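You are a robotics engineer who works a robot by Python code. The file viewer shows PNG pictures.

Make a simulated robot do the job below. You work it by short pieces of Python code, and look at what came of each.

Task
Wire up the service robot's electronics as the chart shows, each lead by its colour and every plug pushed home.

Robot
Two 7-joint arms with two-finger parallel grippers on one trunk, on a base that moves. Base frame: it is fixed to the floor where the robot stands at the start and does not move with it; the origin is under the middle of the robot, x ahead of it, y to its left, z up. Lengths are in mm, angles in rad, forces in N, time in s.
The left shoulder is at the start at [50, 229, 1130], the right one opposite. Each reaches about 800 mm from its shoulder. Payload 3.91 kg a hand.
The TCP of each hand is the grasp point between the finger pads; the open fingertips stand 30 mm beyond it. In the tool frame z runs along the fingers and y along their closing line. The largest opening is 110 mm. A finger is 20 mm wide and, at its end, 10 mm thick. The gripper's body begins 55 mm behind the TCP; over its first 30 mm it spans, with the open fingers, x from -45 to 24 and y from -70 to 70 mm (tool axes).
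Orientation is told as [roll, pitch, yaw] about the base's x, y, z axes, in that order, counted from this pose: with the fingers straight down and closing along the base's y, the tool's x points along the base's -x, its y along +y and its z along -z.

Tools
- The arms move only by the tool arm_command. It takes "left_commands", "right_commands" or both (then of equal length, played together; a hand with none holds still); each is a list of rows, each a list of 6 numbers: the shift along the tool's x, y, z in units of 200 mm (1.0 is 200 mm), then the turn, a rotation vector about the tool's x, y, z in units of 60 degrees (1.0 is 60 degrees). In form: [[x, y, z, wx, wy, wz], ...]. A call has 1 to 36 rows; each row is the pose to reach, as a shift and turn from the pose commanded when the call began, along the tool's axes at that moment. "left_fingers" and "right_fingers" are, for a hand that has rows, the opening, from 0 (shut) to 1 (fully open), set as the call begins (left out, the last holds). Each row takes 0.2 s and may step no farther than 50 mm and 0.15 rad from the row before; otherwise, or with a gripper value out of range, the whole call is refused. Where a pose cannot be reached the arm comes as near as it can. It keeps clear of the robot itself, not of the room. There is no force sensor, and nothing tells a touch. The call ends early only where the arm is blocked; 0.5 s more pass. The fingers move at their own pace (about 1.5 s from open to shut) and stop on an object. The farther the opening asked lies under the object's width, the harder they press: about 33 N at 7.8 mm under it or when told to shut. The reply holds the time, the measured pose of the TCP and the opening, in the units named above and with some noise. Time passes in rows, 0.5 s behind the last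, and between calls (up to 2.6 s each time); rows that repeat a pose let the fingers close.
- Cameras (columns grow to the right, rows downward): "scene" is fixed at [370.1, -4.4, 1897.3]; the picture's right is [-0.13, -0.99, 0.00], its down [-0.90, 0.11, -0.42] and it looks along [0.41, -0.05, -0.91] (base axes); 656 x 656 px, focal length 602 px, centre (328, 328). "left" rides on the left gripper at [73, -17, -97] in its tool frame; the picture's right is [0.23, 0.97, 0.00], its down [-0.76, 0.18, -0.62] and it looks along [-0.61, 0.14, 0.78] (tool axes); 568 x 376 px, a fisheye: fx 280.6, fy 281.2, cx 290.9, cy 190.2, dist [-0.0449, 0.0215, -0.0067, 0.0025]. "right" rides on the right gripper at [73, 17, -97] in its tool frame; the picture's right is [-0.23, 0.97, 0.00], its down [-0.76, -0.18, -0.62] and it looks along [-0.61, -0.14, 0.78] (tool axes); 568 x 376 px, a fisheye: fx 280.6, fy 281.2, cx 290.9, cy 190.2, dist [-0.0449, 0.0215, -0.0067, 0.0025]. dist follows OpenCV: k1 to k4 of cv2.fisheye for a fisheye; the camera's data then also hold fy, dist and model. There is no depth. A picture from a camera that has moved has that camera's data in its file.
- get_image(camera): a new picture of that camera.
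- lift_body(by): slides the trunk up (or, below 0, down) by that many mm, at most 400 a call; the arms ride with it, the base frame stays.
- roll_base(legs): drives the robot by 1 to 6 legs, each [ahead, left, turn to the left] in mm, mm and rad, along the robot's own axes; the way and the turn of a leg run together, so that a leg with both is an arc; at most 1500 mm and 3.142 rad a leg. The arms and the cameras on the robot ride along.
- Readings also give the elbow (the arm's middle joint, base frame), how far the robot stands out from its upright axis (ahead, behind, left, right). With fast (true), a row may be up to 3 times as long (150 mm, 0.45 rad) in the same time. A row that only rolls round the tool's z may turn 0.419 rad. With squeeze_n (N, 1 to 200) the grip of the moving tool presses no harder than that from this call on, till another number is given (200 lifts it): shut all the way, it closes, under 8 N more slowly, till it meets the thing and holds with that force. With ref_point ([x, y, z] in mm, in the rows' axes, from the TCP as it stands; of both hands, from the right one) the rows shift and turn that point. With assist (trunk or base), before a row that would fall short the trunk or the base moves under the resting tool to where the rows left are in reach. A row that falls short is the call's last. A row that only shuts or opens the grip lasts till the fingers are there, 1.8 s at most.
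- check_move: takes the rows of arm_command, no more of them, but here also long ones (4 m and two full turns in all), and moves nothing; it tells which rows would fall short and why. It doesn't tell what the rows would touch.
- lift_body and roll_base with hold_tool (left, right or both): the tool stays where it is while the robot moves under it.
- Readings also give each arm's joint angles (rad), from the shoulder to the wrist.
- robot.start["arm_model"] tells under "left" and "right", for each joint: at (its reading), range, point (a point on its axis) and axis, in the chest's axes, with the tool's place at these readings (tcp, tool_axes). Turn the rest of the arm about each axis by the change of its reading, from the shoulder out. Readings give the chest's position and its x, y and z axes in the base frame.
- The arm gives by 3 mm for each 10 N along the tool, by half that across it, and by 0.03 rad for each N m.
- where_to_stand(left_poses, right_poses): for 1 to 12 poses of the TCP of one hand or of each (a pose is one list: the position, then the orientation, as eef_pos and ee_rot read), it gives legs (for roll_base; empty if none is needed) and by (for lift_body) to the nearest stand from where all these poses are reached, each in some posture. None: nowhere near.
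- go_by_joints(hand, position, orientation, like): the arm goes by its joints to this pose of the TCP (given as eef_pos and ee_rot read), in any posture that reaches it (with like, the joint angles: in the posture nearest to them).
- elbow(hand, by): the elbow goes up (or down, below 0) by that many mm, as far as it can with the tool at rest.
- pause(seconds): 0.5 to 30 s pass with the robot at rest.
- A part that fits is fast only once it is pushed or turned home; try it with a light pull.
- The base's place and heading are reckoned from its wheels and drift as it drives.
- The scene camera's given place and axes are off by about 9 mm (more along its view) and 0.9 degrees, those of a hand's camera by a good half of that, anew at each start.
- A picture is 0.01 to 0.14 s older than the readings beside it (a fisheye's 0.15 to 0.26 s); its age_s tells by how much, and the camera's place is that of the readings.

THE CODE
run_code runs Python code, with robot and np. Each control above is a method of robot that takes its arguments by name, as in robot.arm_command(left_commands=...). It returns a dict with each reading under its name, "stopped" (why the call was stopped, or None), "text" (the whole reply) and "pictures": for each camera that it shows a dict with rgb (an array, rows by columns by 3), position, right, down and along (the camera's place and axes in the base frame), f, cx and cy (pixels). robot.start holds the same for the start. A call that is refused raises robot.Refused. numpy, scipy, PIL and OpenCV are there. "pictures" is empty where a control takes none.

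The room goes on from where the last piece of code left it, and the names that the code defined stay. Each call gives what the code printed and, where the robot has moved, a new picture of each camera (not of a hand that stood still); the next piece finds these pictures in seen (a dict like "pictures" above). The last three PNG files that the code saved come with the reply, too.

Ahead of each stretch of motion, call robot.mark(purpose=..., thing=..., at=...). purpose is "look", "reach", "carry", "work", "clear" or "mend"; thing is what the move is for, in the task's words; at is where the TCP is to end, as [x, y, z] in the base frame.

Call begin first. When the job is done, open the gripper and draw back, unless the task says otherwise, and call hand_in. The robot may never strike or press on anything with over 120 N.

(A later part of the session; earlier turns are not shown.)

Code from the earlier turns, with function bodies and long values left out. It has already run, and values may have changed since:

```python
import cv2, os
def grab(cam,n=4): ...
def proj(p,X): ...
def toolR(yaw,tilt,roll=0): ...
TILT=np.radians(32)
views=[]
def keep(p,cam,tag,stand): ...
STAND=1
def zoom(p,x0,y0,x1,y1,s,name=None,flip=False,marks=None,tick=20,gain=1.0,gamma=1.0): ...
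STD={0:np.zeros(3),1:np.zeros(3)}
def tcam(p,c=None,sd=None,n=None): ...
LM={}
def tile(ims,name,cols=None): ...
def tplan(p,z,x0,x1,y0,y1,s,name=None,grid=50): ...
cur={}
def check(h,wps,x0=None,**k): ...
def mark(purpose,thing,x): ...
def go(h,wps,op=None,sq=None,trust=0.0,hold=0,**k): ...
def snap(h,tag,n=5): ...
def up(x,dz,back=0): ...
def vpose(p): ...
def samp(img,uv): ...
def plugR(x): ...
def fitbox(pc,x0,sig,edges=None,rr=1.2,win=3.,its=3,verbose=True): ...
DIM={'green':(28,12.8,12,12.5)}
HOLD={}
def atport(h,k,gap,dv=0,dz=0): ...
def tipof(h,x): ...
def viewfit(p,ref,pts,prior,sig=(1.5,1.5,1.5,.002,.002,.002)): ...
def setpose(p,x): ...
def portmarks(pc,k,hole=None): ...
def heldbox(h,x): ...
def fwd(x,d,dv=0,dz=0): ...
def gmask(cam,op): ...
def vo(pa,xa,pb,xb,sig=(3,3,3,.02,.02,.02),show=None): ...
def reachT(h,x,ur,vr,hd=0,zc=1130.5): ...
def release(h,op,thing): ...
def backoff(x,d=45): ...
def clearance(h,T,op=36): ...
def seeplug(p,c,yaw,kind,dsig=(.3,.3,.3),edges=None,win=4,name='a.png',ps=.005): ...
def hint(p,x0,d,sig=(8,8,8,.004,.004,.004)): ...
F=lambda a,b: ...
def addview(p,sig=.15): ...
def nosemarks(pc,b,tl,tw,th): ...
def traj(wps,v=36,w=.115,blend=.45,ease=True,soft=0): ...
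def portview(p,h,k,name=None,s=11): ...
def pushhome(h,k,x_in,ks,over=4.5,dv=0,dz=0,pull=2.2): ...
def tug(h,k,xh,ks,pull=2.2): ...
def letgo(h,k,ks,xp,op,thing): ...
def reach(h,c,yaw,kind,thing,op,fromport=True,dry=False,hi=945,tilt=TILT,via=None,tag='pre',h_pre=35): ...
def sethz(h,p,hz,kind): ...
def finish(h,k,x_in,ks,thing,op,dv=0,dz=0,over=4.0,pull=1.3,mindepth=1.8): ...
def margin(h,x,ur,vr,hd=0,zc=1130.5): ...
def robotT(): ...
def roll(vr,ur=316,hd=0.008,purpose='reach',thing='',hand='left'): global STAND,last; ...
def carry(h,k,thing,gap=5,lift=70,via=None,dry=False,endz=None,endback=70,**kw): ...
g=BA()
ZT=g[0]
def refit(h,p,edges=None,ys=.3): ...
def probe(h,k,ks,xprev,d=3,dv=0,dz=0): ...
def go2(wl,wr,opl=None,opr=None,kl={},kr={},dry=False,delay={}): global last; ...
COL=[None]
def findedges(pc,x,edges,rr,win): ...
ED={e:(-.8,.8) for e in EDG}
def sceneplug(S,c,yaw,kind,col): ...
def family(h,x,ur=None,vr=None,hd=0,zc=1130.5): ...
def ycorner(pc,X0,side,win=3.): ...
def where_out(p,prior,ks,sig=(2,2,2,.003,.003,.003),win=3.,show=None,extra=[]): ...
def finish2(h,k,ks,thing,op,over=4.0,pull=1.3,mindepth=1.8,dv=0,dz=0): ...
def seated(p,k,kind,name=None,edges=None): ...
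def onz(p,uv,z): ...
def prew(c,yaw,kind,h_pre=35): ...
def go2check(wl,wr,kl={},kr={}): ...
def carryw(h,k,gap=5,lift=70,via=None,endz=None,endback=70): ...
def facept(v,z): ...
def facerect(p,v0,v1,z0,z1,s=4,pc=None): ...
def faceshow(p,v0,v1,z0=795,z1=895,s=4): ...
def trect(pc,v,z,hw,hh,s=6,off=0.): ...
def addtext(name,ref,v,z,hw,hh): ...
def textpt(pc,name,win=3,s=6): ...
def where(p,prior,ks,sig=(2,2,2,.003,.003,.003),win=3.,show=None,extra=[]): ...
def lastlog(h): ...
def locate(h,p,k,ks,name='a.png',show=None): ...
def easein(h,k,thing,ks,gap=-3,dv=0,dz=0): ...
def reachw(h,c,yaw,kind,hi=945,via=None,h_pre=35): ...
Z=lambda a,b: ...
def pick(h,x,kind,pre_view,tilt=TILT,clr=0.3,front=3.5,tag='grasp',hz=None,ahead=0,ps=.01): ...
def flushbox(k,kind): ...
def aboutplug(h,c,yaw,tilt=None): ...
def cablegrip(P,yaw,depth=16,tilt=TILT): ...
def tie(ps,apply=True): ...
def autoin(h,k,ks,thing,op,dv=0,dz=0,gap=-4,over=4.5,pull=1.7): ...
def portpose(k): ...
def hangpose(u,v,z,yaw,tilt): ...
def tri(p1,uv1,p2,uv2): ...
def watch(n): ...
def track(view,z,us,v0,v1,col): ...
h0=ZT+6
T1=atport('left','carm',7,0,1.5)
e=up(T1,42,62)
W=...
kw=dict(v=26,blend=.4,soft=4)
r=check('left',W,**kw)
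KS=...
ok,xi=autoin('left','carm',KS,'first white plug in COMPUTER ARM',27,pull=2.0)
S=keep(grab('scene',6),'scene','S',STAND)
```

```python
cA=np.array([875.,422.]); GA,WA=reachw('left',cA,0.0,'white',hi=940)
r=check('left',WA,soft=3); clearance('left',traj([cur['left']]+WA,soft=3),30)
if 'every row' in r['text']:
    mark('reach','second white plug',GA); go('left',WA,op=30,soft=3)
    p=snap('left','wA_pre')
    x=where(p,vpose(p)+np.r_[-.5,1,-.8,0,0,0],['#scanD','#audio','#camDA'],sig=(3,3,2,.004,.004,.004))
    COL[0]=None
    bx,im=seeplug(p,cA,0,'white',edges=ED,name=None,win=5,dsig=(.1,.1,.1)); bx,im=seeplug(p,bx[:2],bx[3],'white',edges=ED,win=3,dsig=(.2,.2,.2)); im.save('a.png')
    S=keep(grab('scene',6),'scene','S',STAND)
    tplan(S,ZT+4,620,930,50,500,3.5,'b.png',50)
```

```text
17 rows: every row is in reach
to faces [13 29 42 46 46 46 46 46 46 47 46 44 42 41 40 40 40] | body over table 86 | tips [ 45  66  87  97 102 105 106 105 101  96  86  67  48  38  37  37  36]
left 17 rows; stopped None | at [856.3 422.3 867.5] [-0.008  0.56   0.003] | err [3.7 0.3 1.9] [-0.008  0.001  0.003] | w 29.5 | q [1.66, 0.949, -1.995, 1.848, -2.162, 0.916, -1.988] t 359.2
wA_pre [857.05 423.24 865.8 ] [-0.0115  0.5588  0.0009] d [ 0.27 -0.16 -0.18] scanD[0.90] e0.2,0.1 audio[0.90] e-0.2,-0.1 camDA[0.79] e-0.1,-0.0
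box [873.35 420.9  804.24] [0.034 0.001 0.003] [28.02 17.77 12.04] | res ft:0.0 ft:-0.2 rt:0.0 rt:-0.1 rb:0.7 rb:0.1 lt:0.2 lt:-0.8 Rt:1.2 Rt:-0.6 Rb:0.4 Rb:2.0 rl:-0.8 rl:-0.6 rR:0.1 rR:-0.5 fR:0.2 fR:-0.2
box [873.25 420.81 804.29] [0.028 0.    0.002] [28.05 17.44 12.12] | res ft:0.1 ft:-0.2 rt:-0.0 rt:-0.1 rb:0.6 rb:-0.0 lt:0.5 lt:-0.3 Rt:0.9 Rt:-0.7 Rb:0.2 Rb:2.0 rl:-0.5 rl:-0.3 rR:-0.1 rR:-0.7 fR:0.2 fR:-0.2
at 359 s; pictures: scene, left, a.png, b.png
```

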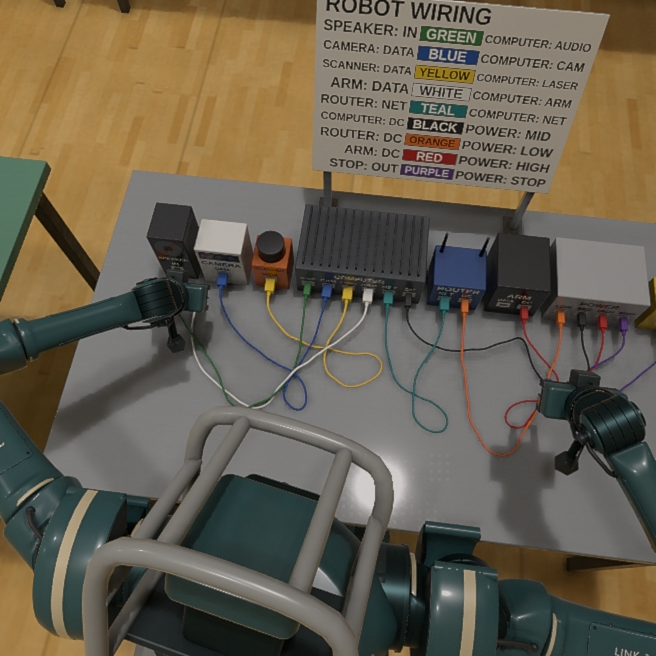

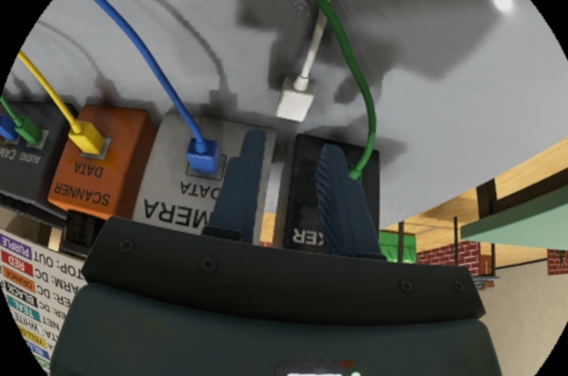

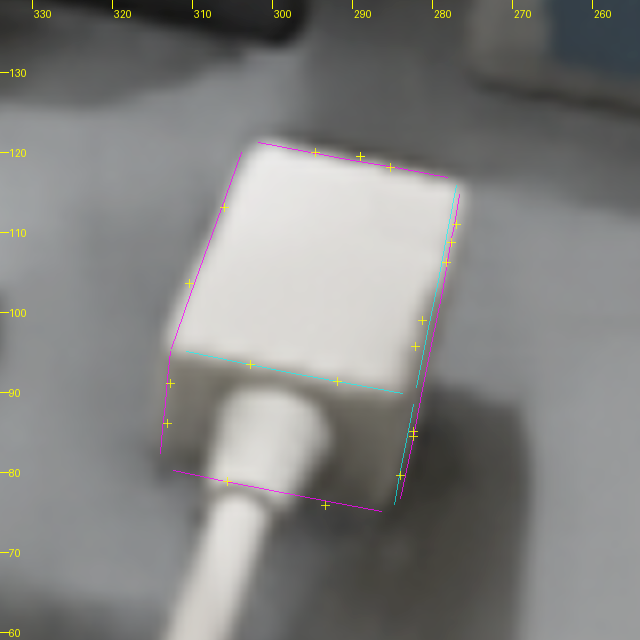

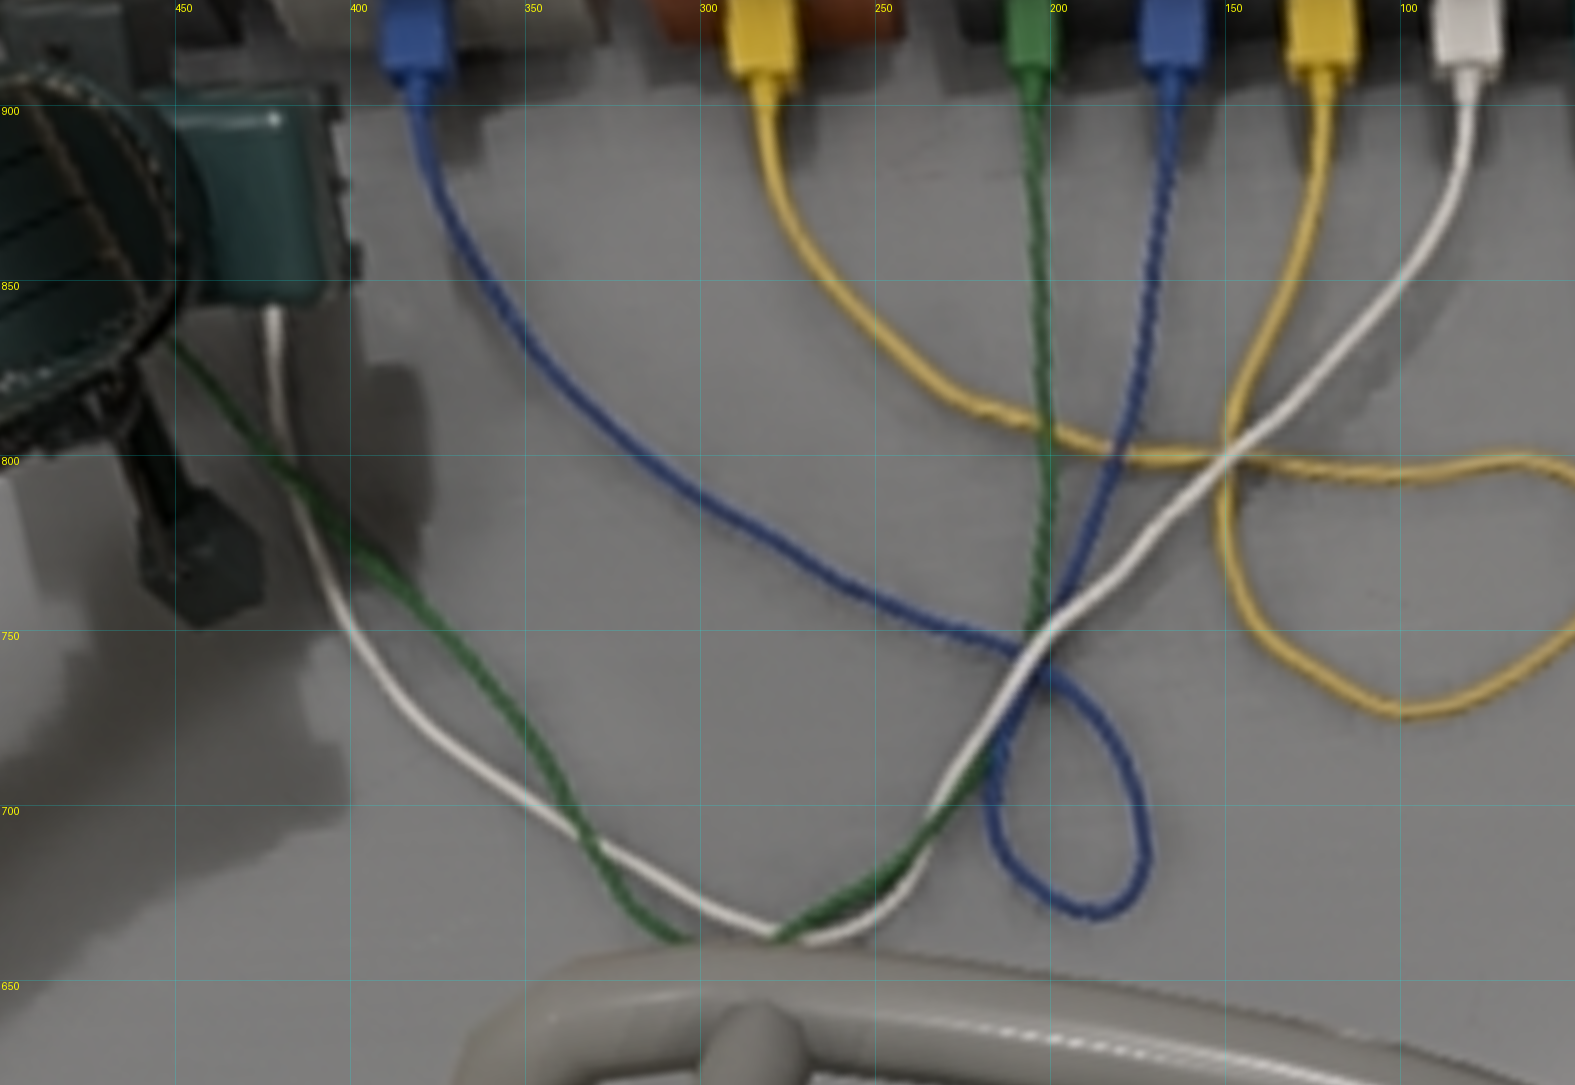

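```python
pg,im=pick('left',bx,'white',p,tag='wA_grasp',hz=31.6,front=3.8); im.save('a.png')
```

```text
left 5 rows; stopped None | at [858.6 418.6 830.8] [0.031 0.562 0.   ] | err [-0.4 -1.8  1.4] [0.002 0.003 0.   ] | w 29.5 | q [1.569, 0.902, -2.0, 1.796, -2.262, 0.888, -1.883] t 360.4
left 1 rows; stopped None | at [858.3 418.4 830.8] [0.031 0.562 0.   ] | err [-0.8 -2.   1.4] [0.002 0.003 0.   ] | w 16.6 | q [1.569, 0.902, -2.0, 1.796, -2.262, 0.888, -1.883] t 361.2
z readings over table [32.5 32.5 31.4] aim 31.0
box [875.41 420.88 804.4 ] [ 0.028  0.008 -0.001] [28.07 18.82 12.01] | res ft:-0.1 ft:-0.1 rt:-0.3 rt:0.5 lt:-0.1 lt:-0.0 rl:0.3 rl:0.0 rR:-0.3 rR:-0.3
in tool [-0.24  0.03 30.3 ] axis [-0.85  -0.     0.526] pitch to tool 31.76
height used 31.6
at 361 s; pictures: scene, left, a.png
```

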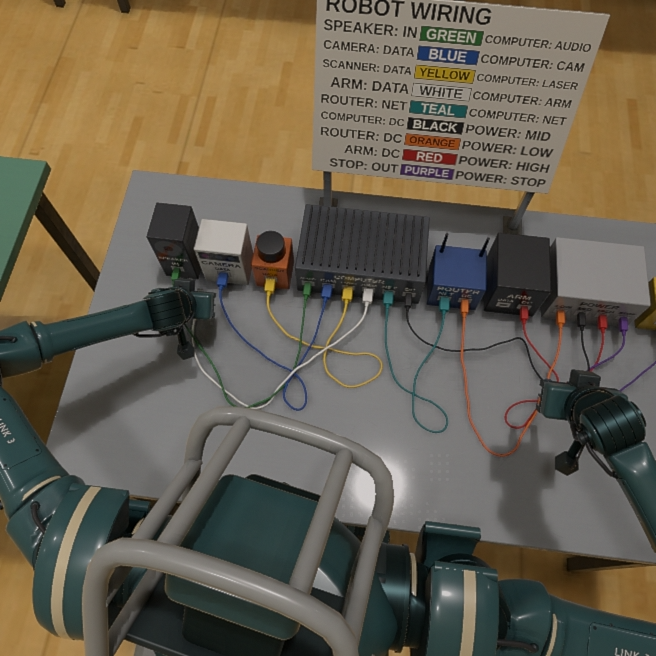

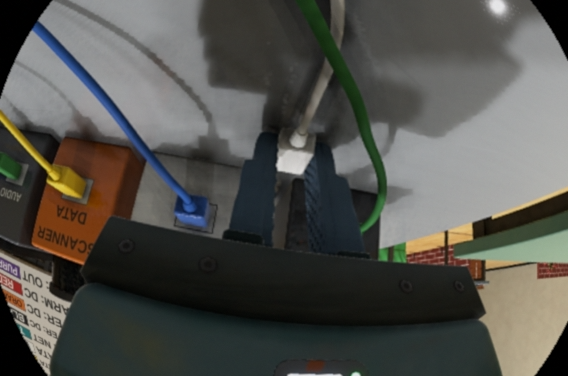

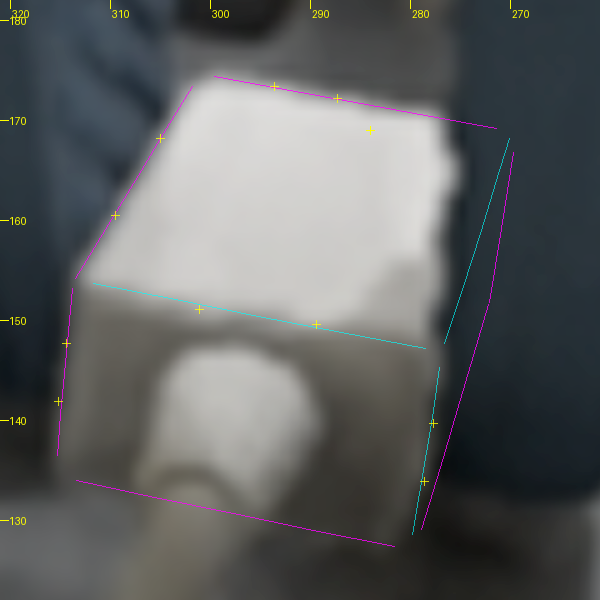

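```python
H=HOLD['left']; H['R']=toolR(0,np.radians(32.1)).T.copy(); H['c']=np.array([.05,.45,30.12])
WL=[np.array(a+[0.]) for a in ([852,412,930,.02,.58],[843,372,1080,-.02,.68],[838,315,1215,-.05,.78])]
r=check('left',WL,v=22)
if 'every row' in r['text']:
    mark('carry','second white plug to ARM DATA, drawing its lead out from under the green one',atport('left','adata',-9))
    go('left',WL,v=22,trust=1)
```

```text
21 rows: every row is in reach
left 21 rows; stopped None | at [ 839.6  313.6 1216.9] [-0.049  0.777 -0.006] | err [ 1.6 -1.4  1.9] [ 0.001 -0.003 -0.006] | w 16.6 | q [2.227, 0.712, -1.649, 1.792, -1.677, 1.401, -2.084] t 365.9
at 366 s; pictures: scene, left
```

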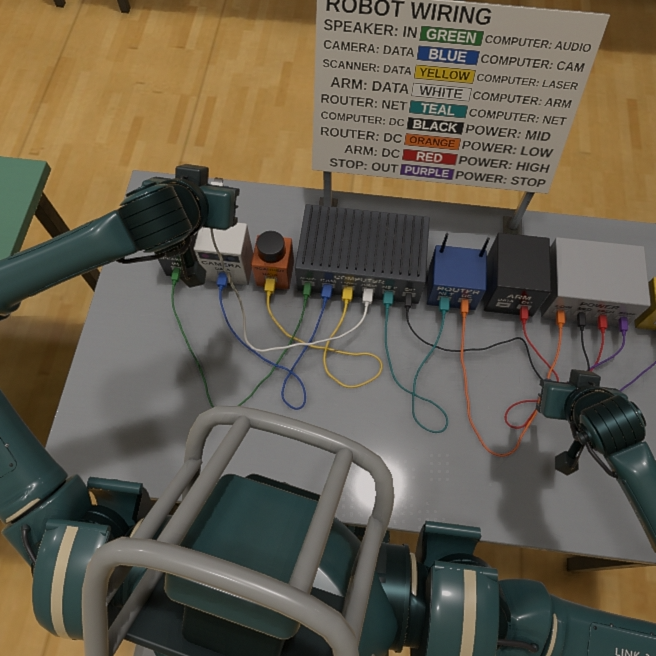

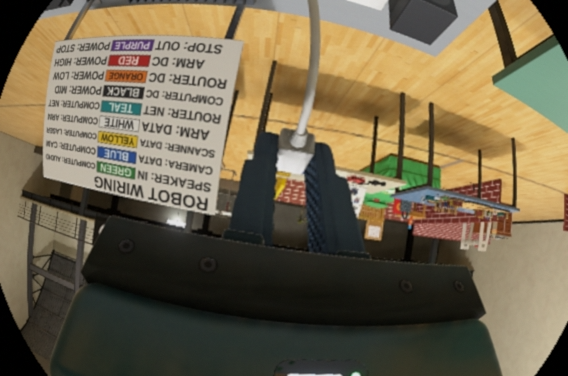

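```python
r=roll(-100,ur=321,hd=0,purpose='carry',thing='second white plug to ARM DATA')
pr=snap('right','r_tie')
T1=atport('left','adata',8,0,2); e=up(T1,58,48); e[1]+=8; e[3]=0
W=[np.array([805,-40,1075,-.05,.62,0]),np.array([800,-145,975,-.03,.57,0]),e,up(T1,3,18),T1]
kw=dict(v=28,blend=.42,soft=4)
check('left',W,**kw); clearance('left',traj([cur['left']]+W,**kw),18)
x=where(pr,vpose(pr),['adata','#high','#stopT','#lowT','#adataT','#rdcT2'],sig=(4,4,3,.005,.005,.005))
```

```text
stopped None robot [ 321.882 -102.054    0.009] t 368.9 {'left': array([ 841.775024  ,   56.61328433, 1217.8       ,   -0.04433994,    0.77801225,   -0.00498621]), 'right': array([ 703.28125736, -497.63647579,  995.1       ,   -0.00085884,    0.55000201,    0.00255757])}
23 rows: every row is in reach
to faces [999 999 999 999 999 999 999 999 999 999 999 110  90  82  71  58  46  34  27  24  23  22  22] | body over table 85 | tips [382 364 342 320 299 277 256 235 215 196 177 158 137 116  95  72  51  40  37  36  36  36  36]
r_tie [ 703.76 -498.87  992.47] [0.001  0.5495 0.0013] d [-0.08 -1.21 -1.08] high[0.44] e1.4,0.1 stopT[0.30] e1.5,0.3 lowT[0.46] e0.5,0.6 adataT[0.18] e0.9,-0.0 rdcT2[-0.03] e0.1,-0.7 adata(22.6x18.2) e-0.0,-0.0
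at 369 s; pictures: scene, right, left
```

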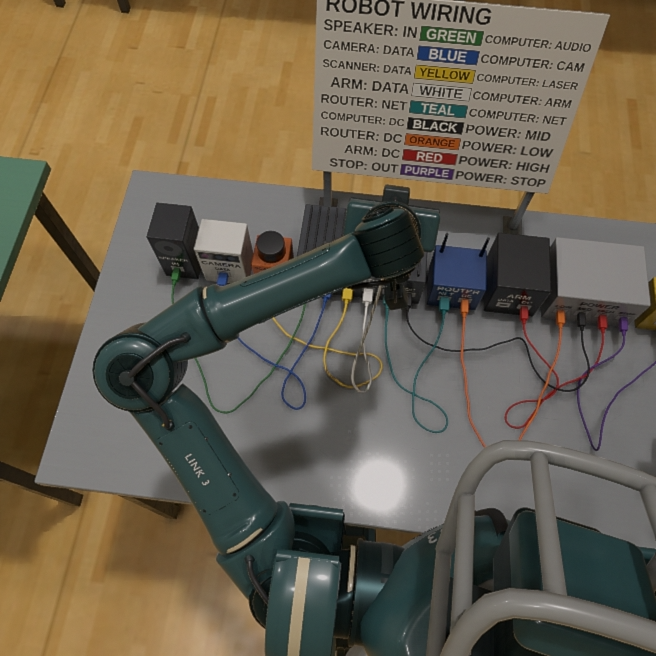

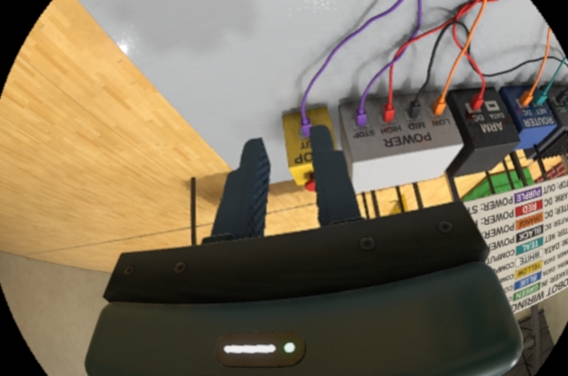

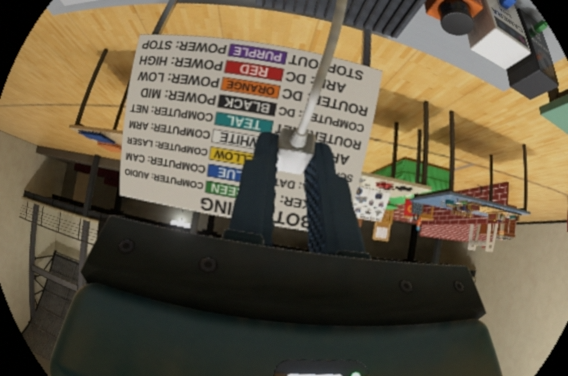

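```python
mark('carry','second white plug to ARM DATA',atport('left','adata',-9))
go('left',W,**kw)
p=snap('left','adata_port')
KS=['#rnetT2','#rdcT2','#cdcT','#lowT','#midT','#adcT']
x=locate('left',p,'adata',KS)
```

```text
left 23 rows; stopped None | at [ 876.4 -184.6  864.4] [ 0.008  0.561 -0.001] | err [ 1.3  0.4 -0.2] [ 0.001  0.001 -0.001] | w 16.6 | q [1.6, -0.099, -1.953, 1.237, -2.009, 1.131, -1.602] t 374.7
adata_port [ 875.62 -185.09  863.07] [ 0.008   0.561  -0.0009] d [-0.06  0.05 -0.13] rnetT2[0.24] e0.8,-1.0 rdcT2[0.04] e1.3,-2.7 cdcT[0.21] e-1.3,-1.0 lowT[0.36] e-2.4,-0.4 midT[0.24] e0.3,-0.4 adcT[0.08] e3.3,0.0
adata_port [ 875.57 -185.04  862.95] [ 0.008   0.561  -0.0009] d [-0.05  0.05 -0.11] rnetT2[0.24] e0.7,-0.8 rdcT2[0.05] e1.2,-2.7 cdcT[0.19] e-1.3,-0.9 lowT[0.36] e-2.5,-0.3 midT[0.24] e0.2,-0.2 adcT[0.08] e3.2,0.2
tip-port [-7.46 -0.03  0.36]
at 375 s; pictures: scene, left, a.png
```

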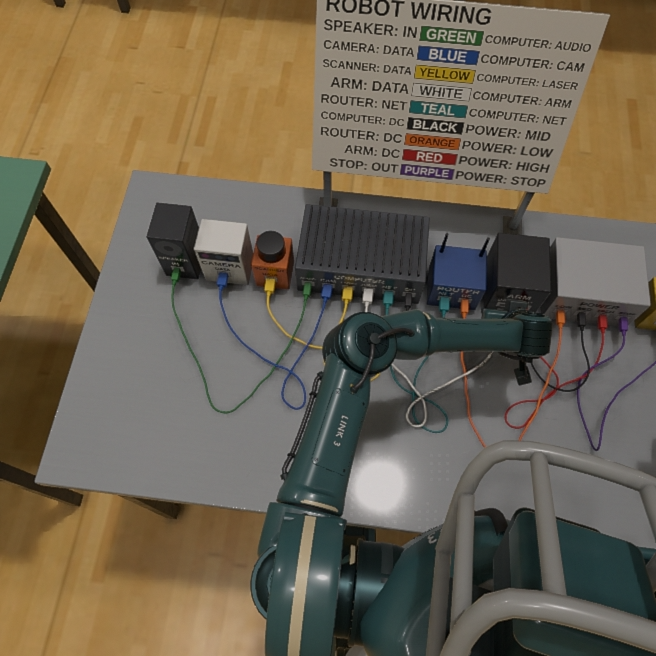

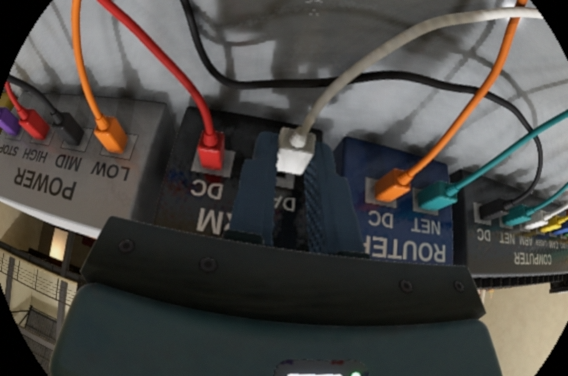

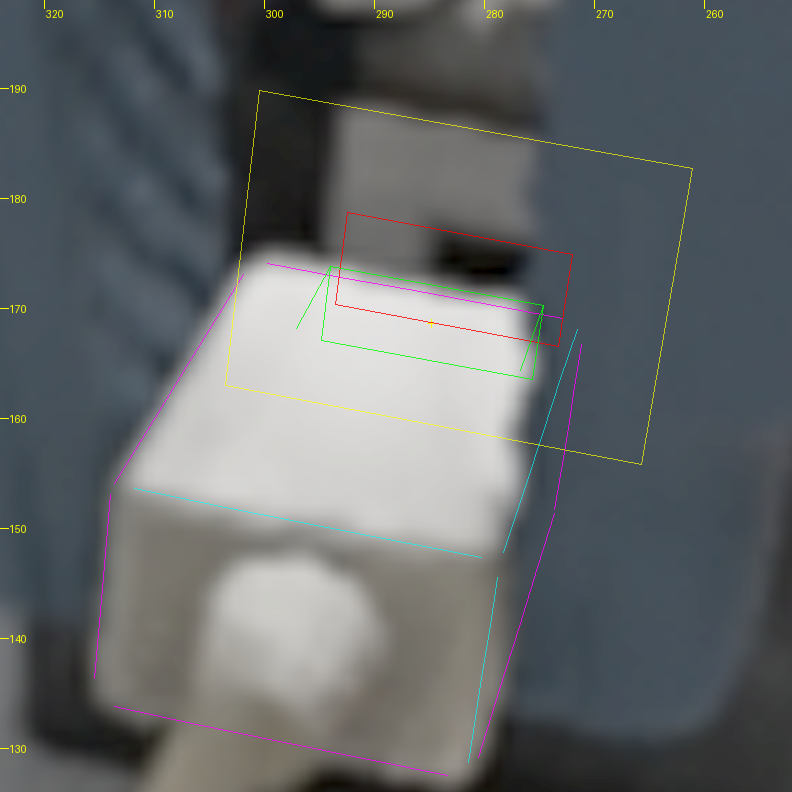

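```python
x0=lastlog('left')[2]+np.r_[-.7,4.6,-1.2,0,0,0]
x=where(p,x0,KS,sig=(4,4,4,.006,.006,.006)); x[3:]=(x[3:]+x0[3:])/2; x=where(p,x,KS,sig=(4,4,4,.006,.006,.006))
cur['left']=x.copy(); print(tipof('left',x)-LM['P_adata']); portview(p,'left','adata','a.png')
```

```text
adata_port [ 874.26 -179.98  863.04] [ 0.0125  0.561  -0.0022] d [-1.42  0.06 -0.16] rnetT2[0.95] e0.1,-0.1 rdcT2[0.97] e0.2,0.0 cdcT[0.90] e-0.2,0.1 lowT[0.95] e-0.0,0.1 midT[0.93] e0.1,0.1 adcT[0.94] e-0.1,-0.2
adata_port [ 874.26 -179.99  863.04] [ 0.0126  0.561  -0.0022] d [ 0.   -0.01 -0.  ] rnetT2[0.95] e0.1,-0.1 rdcT2[0.97] e0.2,0.0 cdcT[0.90] e-0.2,0.1 lowT[0.95] e-0.0,0.1 midT[0.93] e0.1,0.1 adcT[0.94] e-0.1,-0.2
[-8.77790216  5.15803849  0.44299426]
at 375 s; pictures: a.png
```

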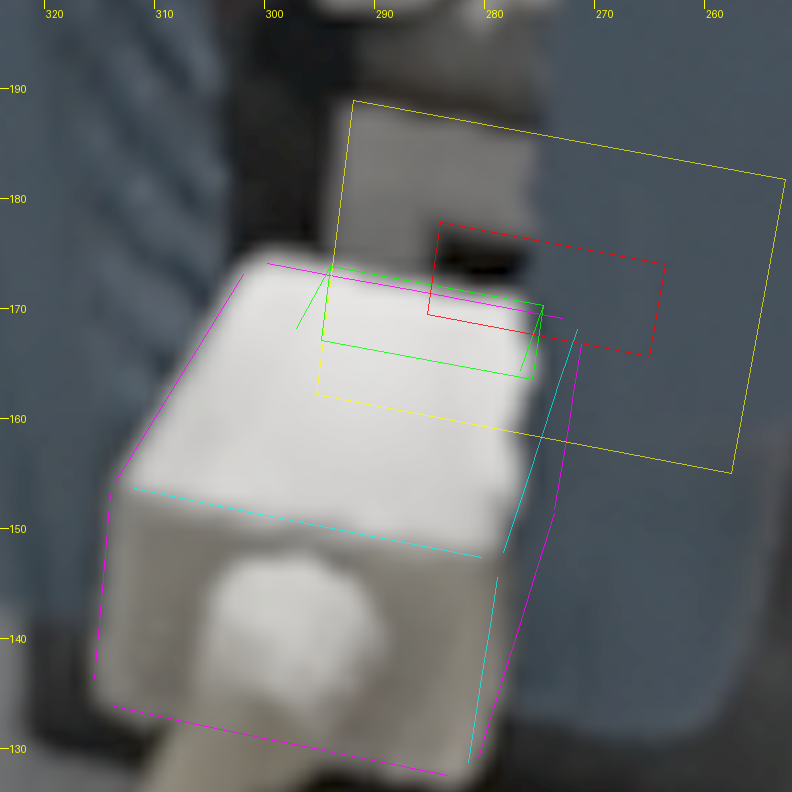

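```python
STD[STAND][:2]+=np.array([-1.0,4.6]); setpose(p,x)
mark('work','second white plug in ARM DATA',atport('left','adata',-9))
Tt=atport('left','adata',3.5,.2,0)
go('left',[Tt],v=4,trust=1,soft=2)
p=snap('left','adata_port2',4); x=where(p,Tt,KS,sig=(3,3,3,.008,.008,.008))
print((tipof('left',x)-LM['P_adata']).round(2),(x-Tt).round(3)); portview(p,'left','adata','a.png')
```

```text
left 6 rows; stopped None | at [ 879.4 -184.6  864.7] [0.    0.558 0.001] | err [-0.1  0.2  2.1] [-0.007 -0.002  0.001] | w 16.6 | q [1.593, -0.119, -1.95, 1.194, -2.0, 1.121, -1.635] t 376.0
adata_port2 [ 879.39 -184.25  863.09] [ 0.0041  0.5604 -0.0011] d [-0.16  0.57  0.47] rnetT2[0.96] e0.1,-0.0 rdcT2[0.97] e0.1,-0.0 cdcT[0.88] e-0.2,0.1 lowT[0.95] e-0.0,0.1 midT[0.93] e0.1,0.1 adcT[0.93] e-0.1,-0.2
[-3.66  0.6   0.47] [-0.164  0.568  0.467 -0.003  0.    -0.001]
at 376 s; pictures: scene, left, a.png
```

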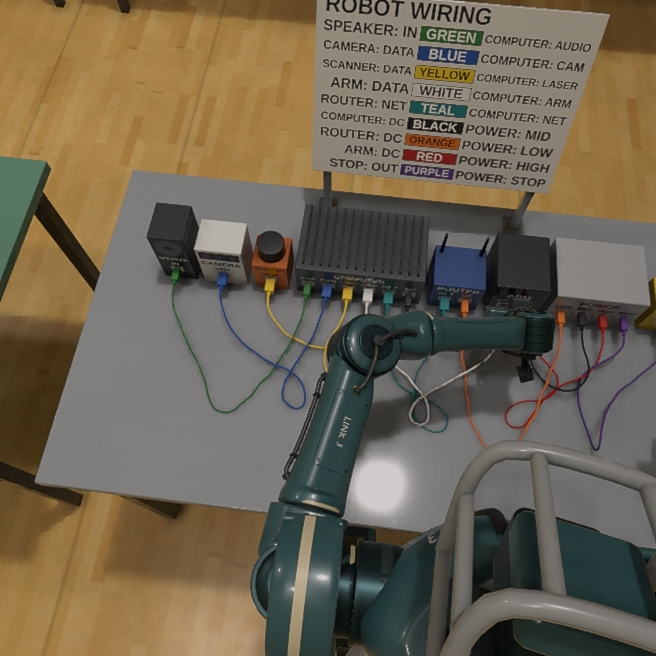

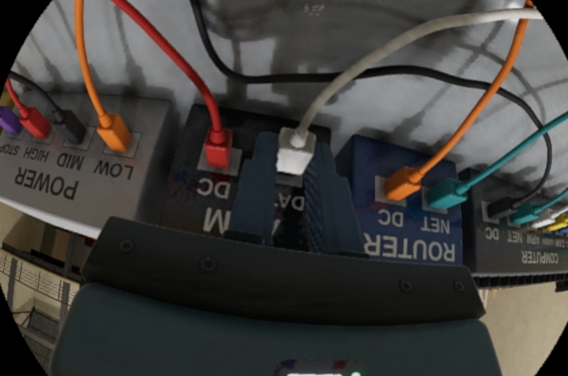

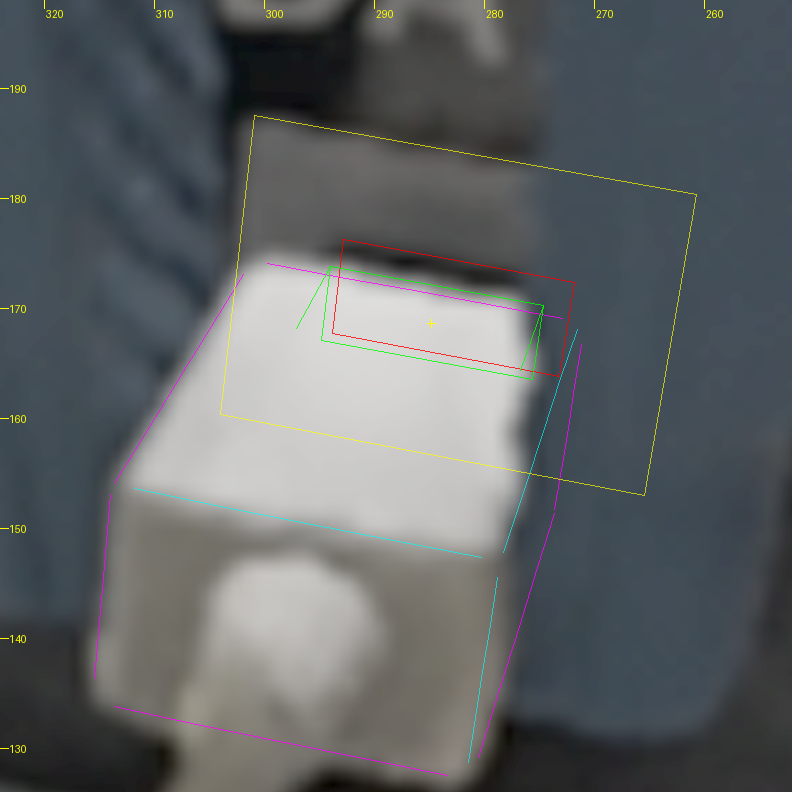

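```python
cur['left']=x.copy()
ok,xi=autoin('left','adata',KS,'second white plug in ARM DATA',28,dv=.4,dz=0,gap=-4.5,pull=2.5)
print(ok)
```

```text
left 6 rows; stopped None | at [ 885.1 -186.5  864.9] [ 0.006  0.558 -0.002] | err [-2.5 -2.   2.3] [-0.002 -0.002 -0.002] | w 16.6 | q [1.587, -0.129, -1.946, 1.157, -1.991, 1.117, -1.655] t 377.3
adata_in [ 884.8  -185.28  862.77] [ 0.0113  0.5588 -0.0021] d [-1.53  0.27 -0.99] rnetT2[0.95] e0.1,-0.0 rdcT2[0.96] e0.1,0.0 cdcT[0.87] e-0.2,0.1 lowT[0.96] e-0.0,0.0 midT[0.93] e0.1,0.1 adcT[0.92] e-0.1,-0.2
tip-port [ 1.7  -0.18  0.09] off aim [-2.758 -0.718  0.149  0.004 -0.001 -0.002]
None
at 377 s; pictures: scene, left, a.png
```

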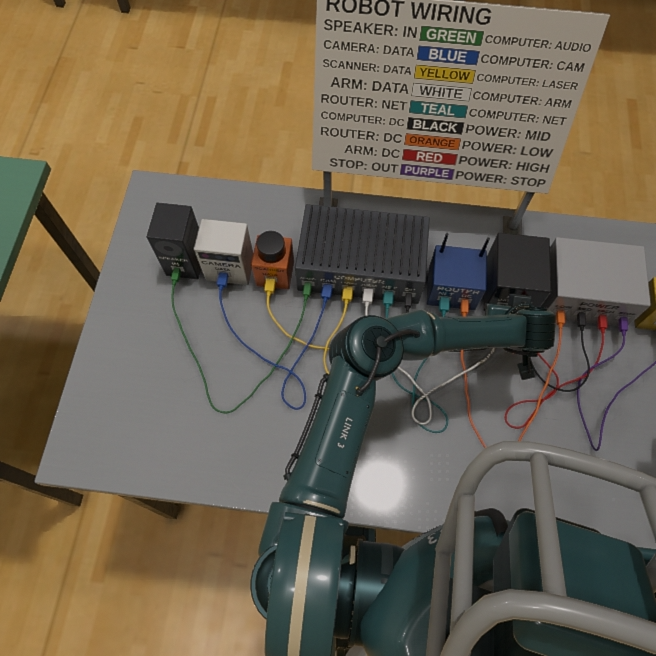

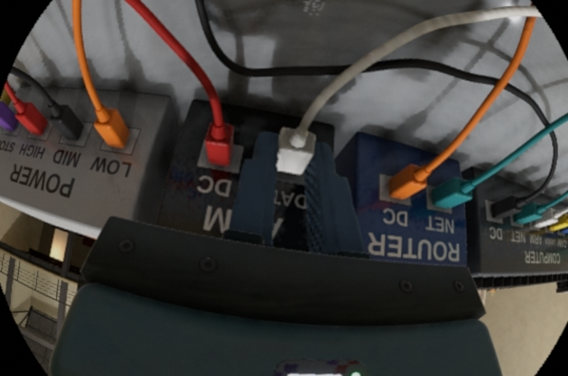

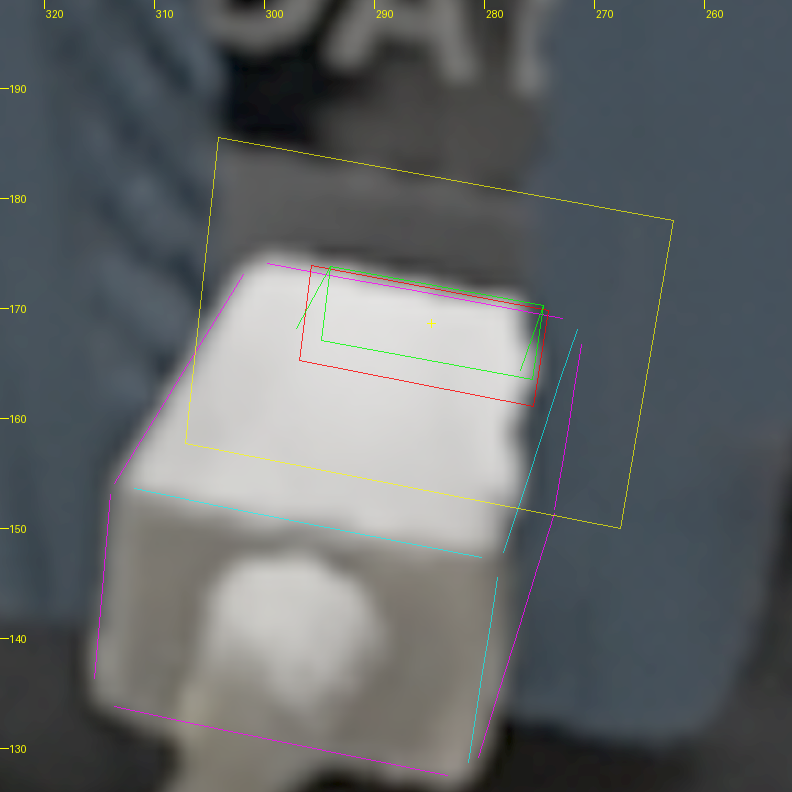

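```python
p,xi2=probe('left','adata',KS,xi,d=2.5,dv=.3)
ok=None
if (xi2-xi)[0]>1.7:
    cur['left']=xi2.copy(); cur['left'][0]+=.5
    ok=finish('left','adata',xi2,KS,'second white plug in ARM DATA',28,dv=.1,over=4.5,pull=2.8)
else: portview(p,'left','adata','a.png')
print(ok)
```

```text
left 5 rows; stopped None | at [ 887.  -187.2  863.3] [0.009 0.555 0.003] | err [-3.  -2.9  0.7] [ 0.002 -0.005  0.003] | w 16.6 | q [1.585, -0.134, -1.944, 1.143, -1.984, 1.117, -1.665] t 378.4
adata_probe [ 886.26 -185.33  862.83] [ 0.0126  0.5588 -0.0002] d [-0.29 -0.06  0.06] rnetT2[0.96] e0.1,-0.0 rdcT2[0.97] e0.1,0.0 cdcT[0.87] e-0.2,0.1 lowT[0.96] e-0.0,0.1 midT[0.93] e0.1,0.1 adcT[0.91] e-0.1,-0.2
tip-port [ 3.16 -0.13  0.15] moved [ 1.46  -0.051  0.061  0.001  0.     0.002] off aim [-3.796 -1.087  0.21   0.005 -0.001 -0.   ]
None
at 378 s; pictures: scene, a.png
```

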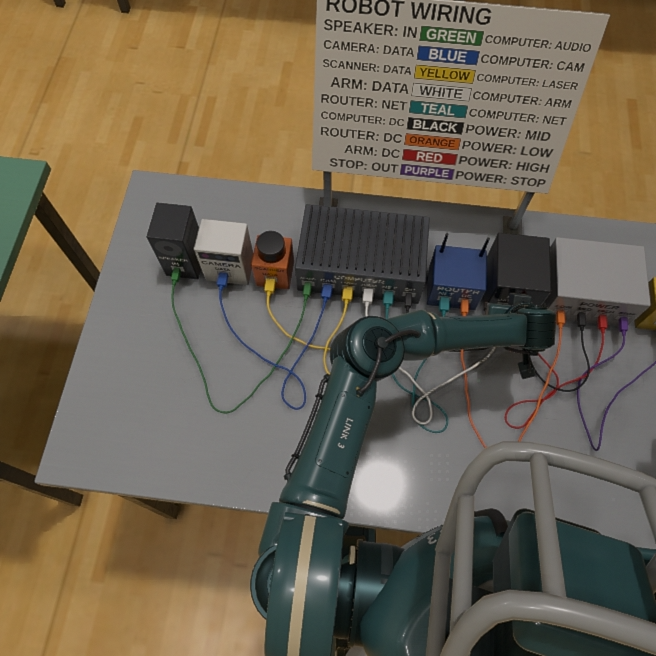

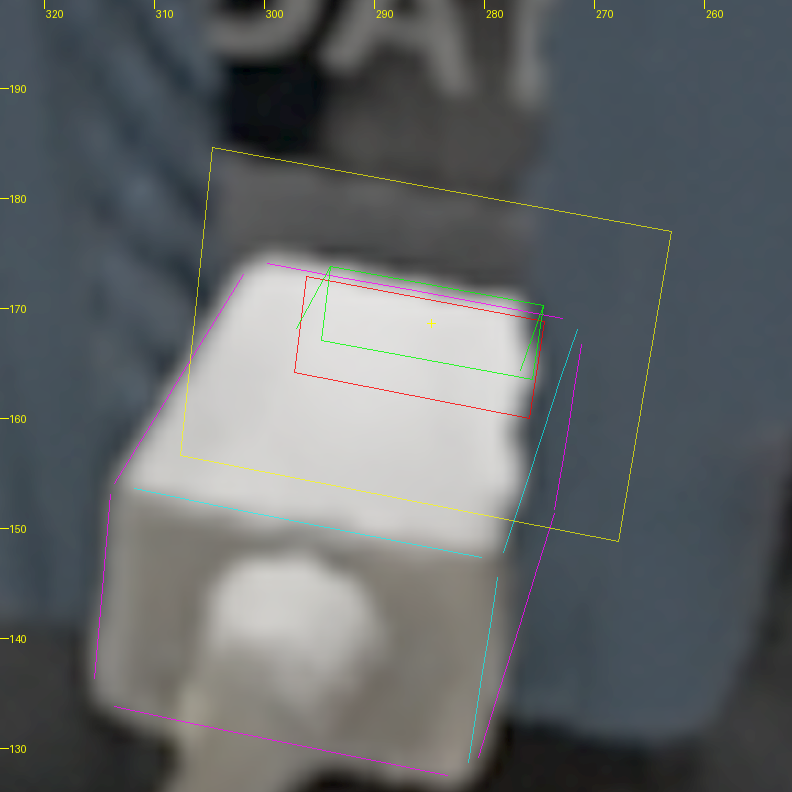

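```python
cur['left']=xi2.copy(); cur['left'][0]+=1.3
ok=finish('left','adata',xi2,KS,'second white plug in ARM DATA',28,dv=-.7,dz=0,over=4.5,pull=3.7)
print(ok)
```

```text
left 5 rows; stopped None | at [ 893.2 -186.3  864.2] [0.004 0.548 0.001] | err [-3.4 -0.4  1.4] [-0.009 -0.011  0.001] | w 16.6 | q [1.578, -0.143, -1.941, 1.103, -1.967, 1.112, -1.703] t 379.5
adata_home [ 891.95 -185.25  862.87] [0.0113 0.5588 0.0013] d [-0.14  0.05  0.04] rnetT2[0.96] e0.1,-0.1 rdcT2[0.97] e0.1,0.0 cdcT[0.87] e-0.2,0.1 lowT[0.96] e-0.0,0.1 midT[0.94] e0.0,0.1 adcT[0.90] e-0.1,-0.2
HOME tip-port [ 8.86 -0.06  0.2 ] held back [ 4.647 -0.716 -0.043  0.001 -0.    -0.002]
left 4 rows; stopped None | at [ 892.8 -186.   863.7] [ 0.001  0.564 -0.005] | err [4.5 0.  0.9] [-0.011  0.005 -0.005] | w 16.6 | q [1.583, -0.131, -1.946, 1.136, -1.993, 1.103, -1.67] t 380.4
adata_pull [ 891.73 -185.09  862.84] [ 0.0101  0.5588 -0.0027] d [-0.23  0.16 -0.04] rnetT2[0.95] e0.1,-0.0 rdcT2[0.97] e0.1,-0.0 cdcT[0.88] e-0.2,0.1 lowT[0.96] e-0.0,0.1 midT[0.94] e0.1,0.1 adcT[0.91] e-0.1,-0.2
PULL tip-port [ 8.63 -0.05  0.16] moved [-0.22  0.01 -0.04] cmd-actual [-3.474 -0.935 -0.007  0.003  0.     0.002]
left 1 rows; stopped None | at [ 890.6 -183.8  863.1] [0.003 0.563 0.003] | err [2.3 2.2 0.3] [-0.01   0.004  0.004] | w 27.9 | q [1.583, -0.129, -1.951, 1.14, -1.993, 1.108, -1.67] t 381.1
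adata_free [ 890.47 -182.28  861.59] [0.0067 0.5586 0.0024] d [ 2.21  3.75 -1.24] rnetT2[0.95] e0.1,-0.1 rdcT2[0.96] e0.1,0.0 cdcT[0.88] e-0.1,0.1 lowT[0.94] e0.0,0.1 midT[0.60] e-0.7,-0.1 adcT[0.89] e-0.1,-0.2
sprang [-1.259  2.816 -1.247 -0.003 -0.     0.005]
True
at 381 s; pictures: scene, left, a.png
```

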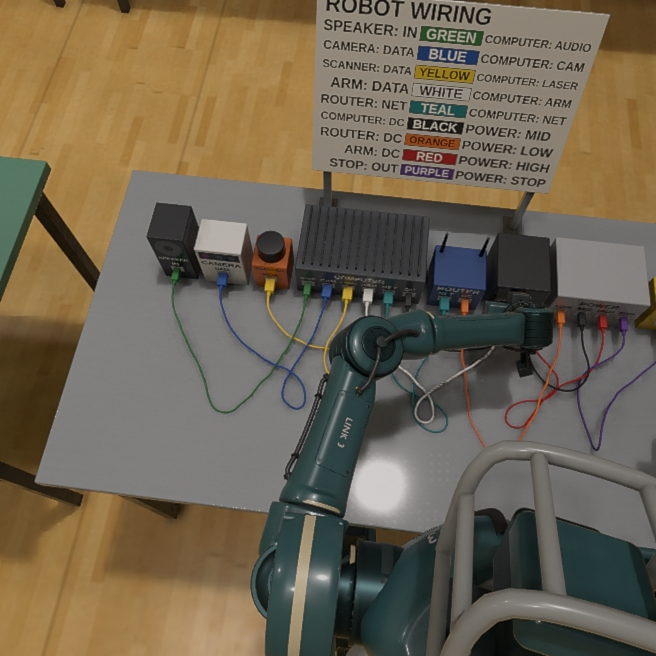

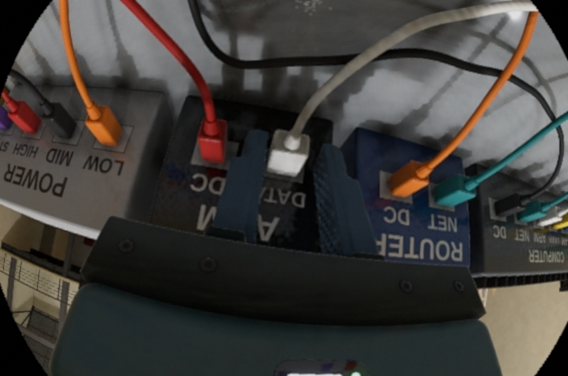

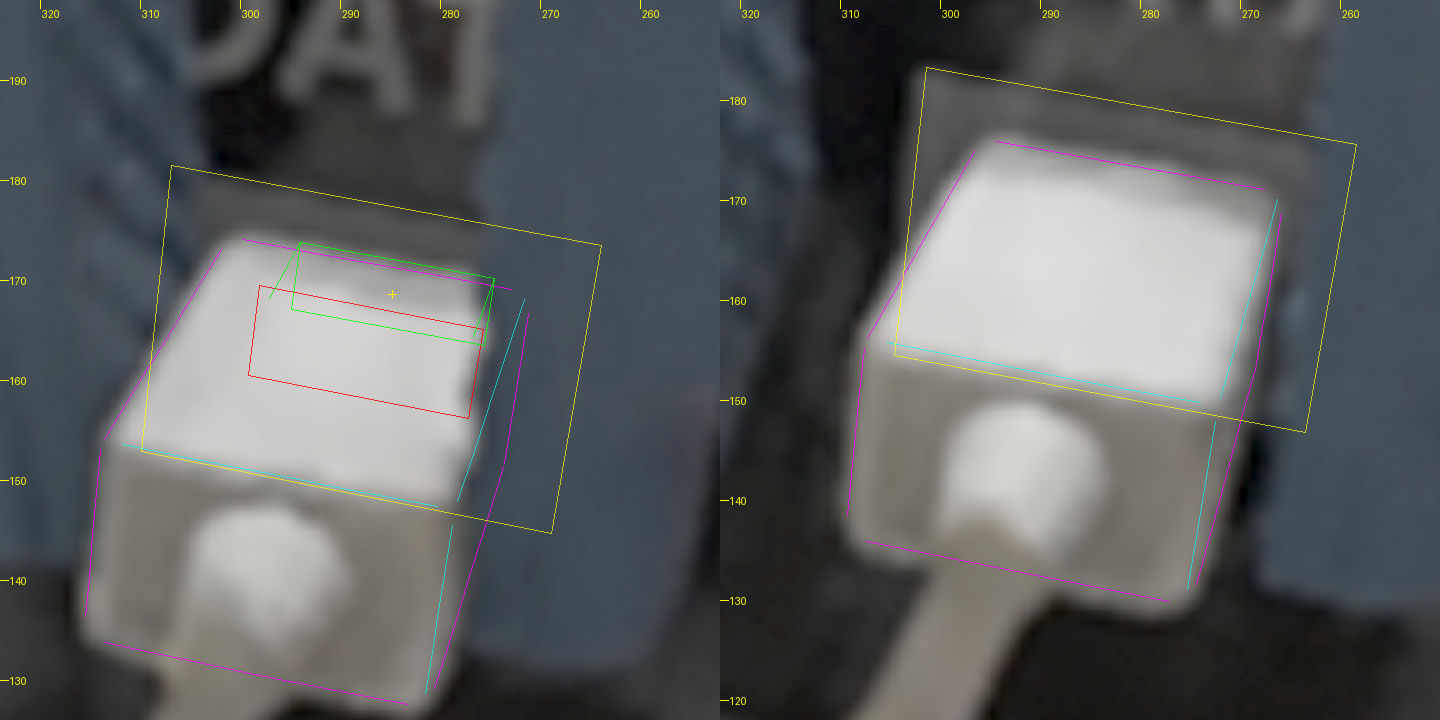

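```python
COL[0]=None
ims=[]
for i,v_ in enumerate(views):
    if v_['tag'] in('carm_free','adata_free','ccam_free','cam_free'):
        k=v_['tag'][:-5]; print(i,end=' '); im=seated(v_,k,'white'); 
        if k in('carm','adata'): ims.append(im)
tile(ims,'a.png')
print(LM['P_adata'],LM['P_adc'],LM['P_carm'],g[2]+g[3]*LM['P_adata'][1],g[2]+g[3]*LM['P_carm'][1])
```

```text
61 ccam offset from flush [-0.01 -0.03  0.01]
91 cam offset from flush [ 1.61 -0.01 -0.01]
121 cam offset from flush [ 1.43  0.17 -0.  ]
190 carm offset from flush [-0.19 -0.42  0.09]
202 adata offset from flush [-0.67 -0.25  0.09]
[ 922.01252552 -184.26417264  837.0790557 ] [ 922.33750228 -224.38508581  837.09498545] [920.02476861  81.34176074 837.07787595] 921.906831649333 920.0001189667516
at 381 s; pictures: a.png
```

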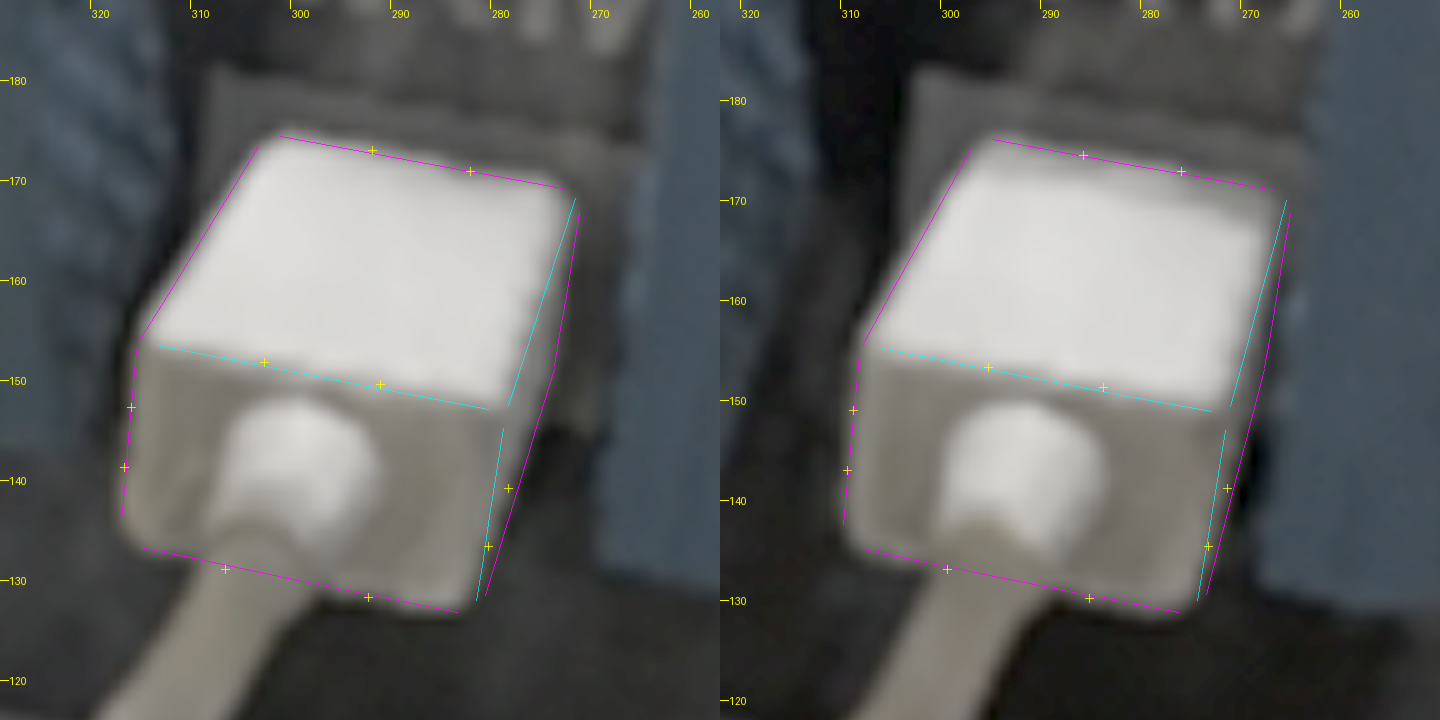

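```python
def vsplate(p,k,kind):
    pc=tcam(p); P=LM['P_'+k]; L,W,Hh,tp=DIM[kind]
    # plate's top edge, in the face plane
    zs=np.arange(7.2,11.5,.05); vs=np.arange(-6,6.1,.5)
    I=np.array([samp(p['rgb'],proj(pc,np.c_[np.full(len(vs),P[0]),P[1]+vs,np.full(len(vs),P[2]+z)])).mean() for z in zs])
    d=-np.gradient(cv2.GaussianBlur(I[:,None],(0,0),4).ravel()); d[zs<8]=0; w=np.clip(d-.5*d.max(),0,None); zt=(w@zs)/w.sum()
    b,m=fitbox(pc,flushbox(k,kind),[2,.5,.02,.1,.1,.01,.02,.2,.1],{'rt':(-.7,.7),'rb':(-.9,.9),'rl':(-.7,.7),'rR':(-.7,.7),'ft':(-.7,.7),'lt':(-.7,.7)},win=2,verbose=False)
    b2,m=fitbox(pc,flushbox(k,kind)+np.r_[0,0,zt-9.15,0,0,0,0,0,0],[2,.5,.02,.01,.005,.01,.02,.2,.1],{'rt':(-.7,.7),'rb':(-.9,.9),'rl':(-.7,.7),'rR':(-.7,.7),'ft':(-.7,.7)},win=2,verbose=False)
    print(k,'plate top %.2f'%zt,'free fit',(b-flushbox(k,kind))[:5].round(3),'| along the axis, against the plate: %.2f'%(b2-flushbox(k,kind))[0])
for i in (61,190,202): vsplate(views[i],views[i]['tag'][:-5],'white')
```

```text
ccam plate top 9.19 free fit [-0.104 -0.167  0.    -0.006  0.003] | along the axis, against the plate: -0.07
carm plate top 9.07 free fit [-0.004 -0.43   0.001 -0.001  0.013] | along the axis, against the plate: 0.09
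adata plate top 8.90 free fit [-0.474 -0.235  0.001  0.     0.02 ] | along the axis, against the plate: -0.11
at 381 s; pictures: none, as the robot has not moved
```

```python
x0=cur['left']; park=np.array([715,-110,985,0.0,TILT,0.])
W=[backoff(x0,80),park]
r=check('left',W); clearance('left',traj([x0]+W),28)
if 'every row' in r['text']:
    mark('clear','second white plug in ARM DATA',park); go('left',W)
S=keep(grab('scene',10),'scene','Sfinal',STAND)
pl=snap('left','final_l',8); pr=snap('right','final_r',8)
zoom(pl,0,0,568,260,3.3,'a.png',True); zoom(pr,200,0,568,230,4.5,'b.png',True)
tplan(S,837,860,950,-510,510,1.9,'c.png',50)
```

```text
9 rows: every row is in reach
to faces [ 15  33  57  83 108 134 158 174 199] | body over table 92 | tips [ 43  62  83 101 117 132 145 152 156]
left 9 rows; stopped None | at [ 713.8 -112.4  986.2] [-0.001  0.561 -0.001] | err [-1.2 -2.4  1.2] [-0.001  0.002 -0.001] | w 27.9 | q [1.92, 0.185, -1.778, 2.065, -1.873, 1.452, -1.23] t 383.3
at 383 s; pictures: scene, left, a.png, b.png, c.png
```

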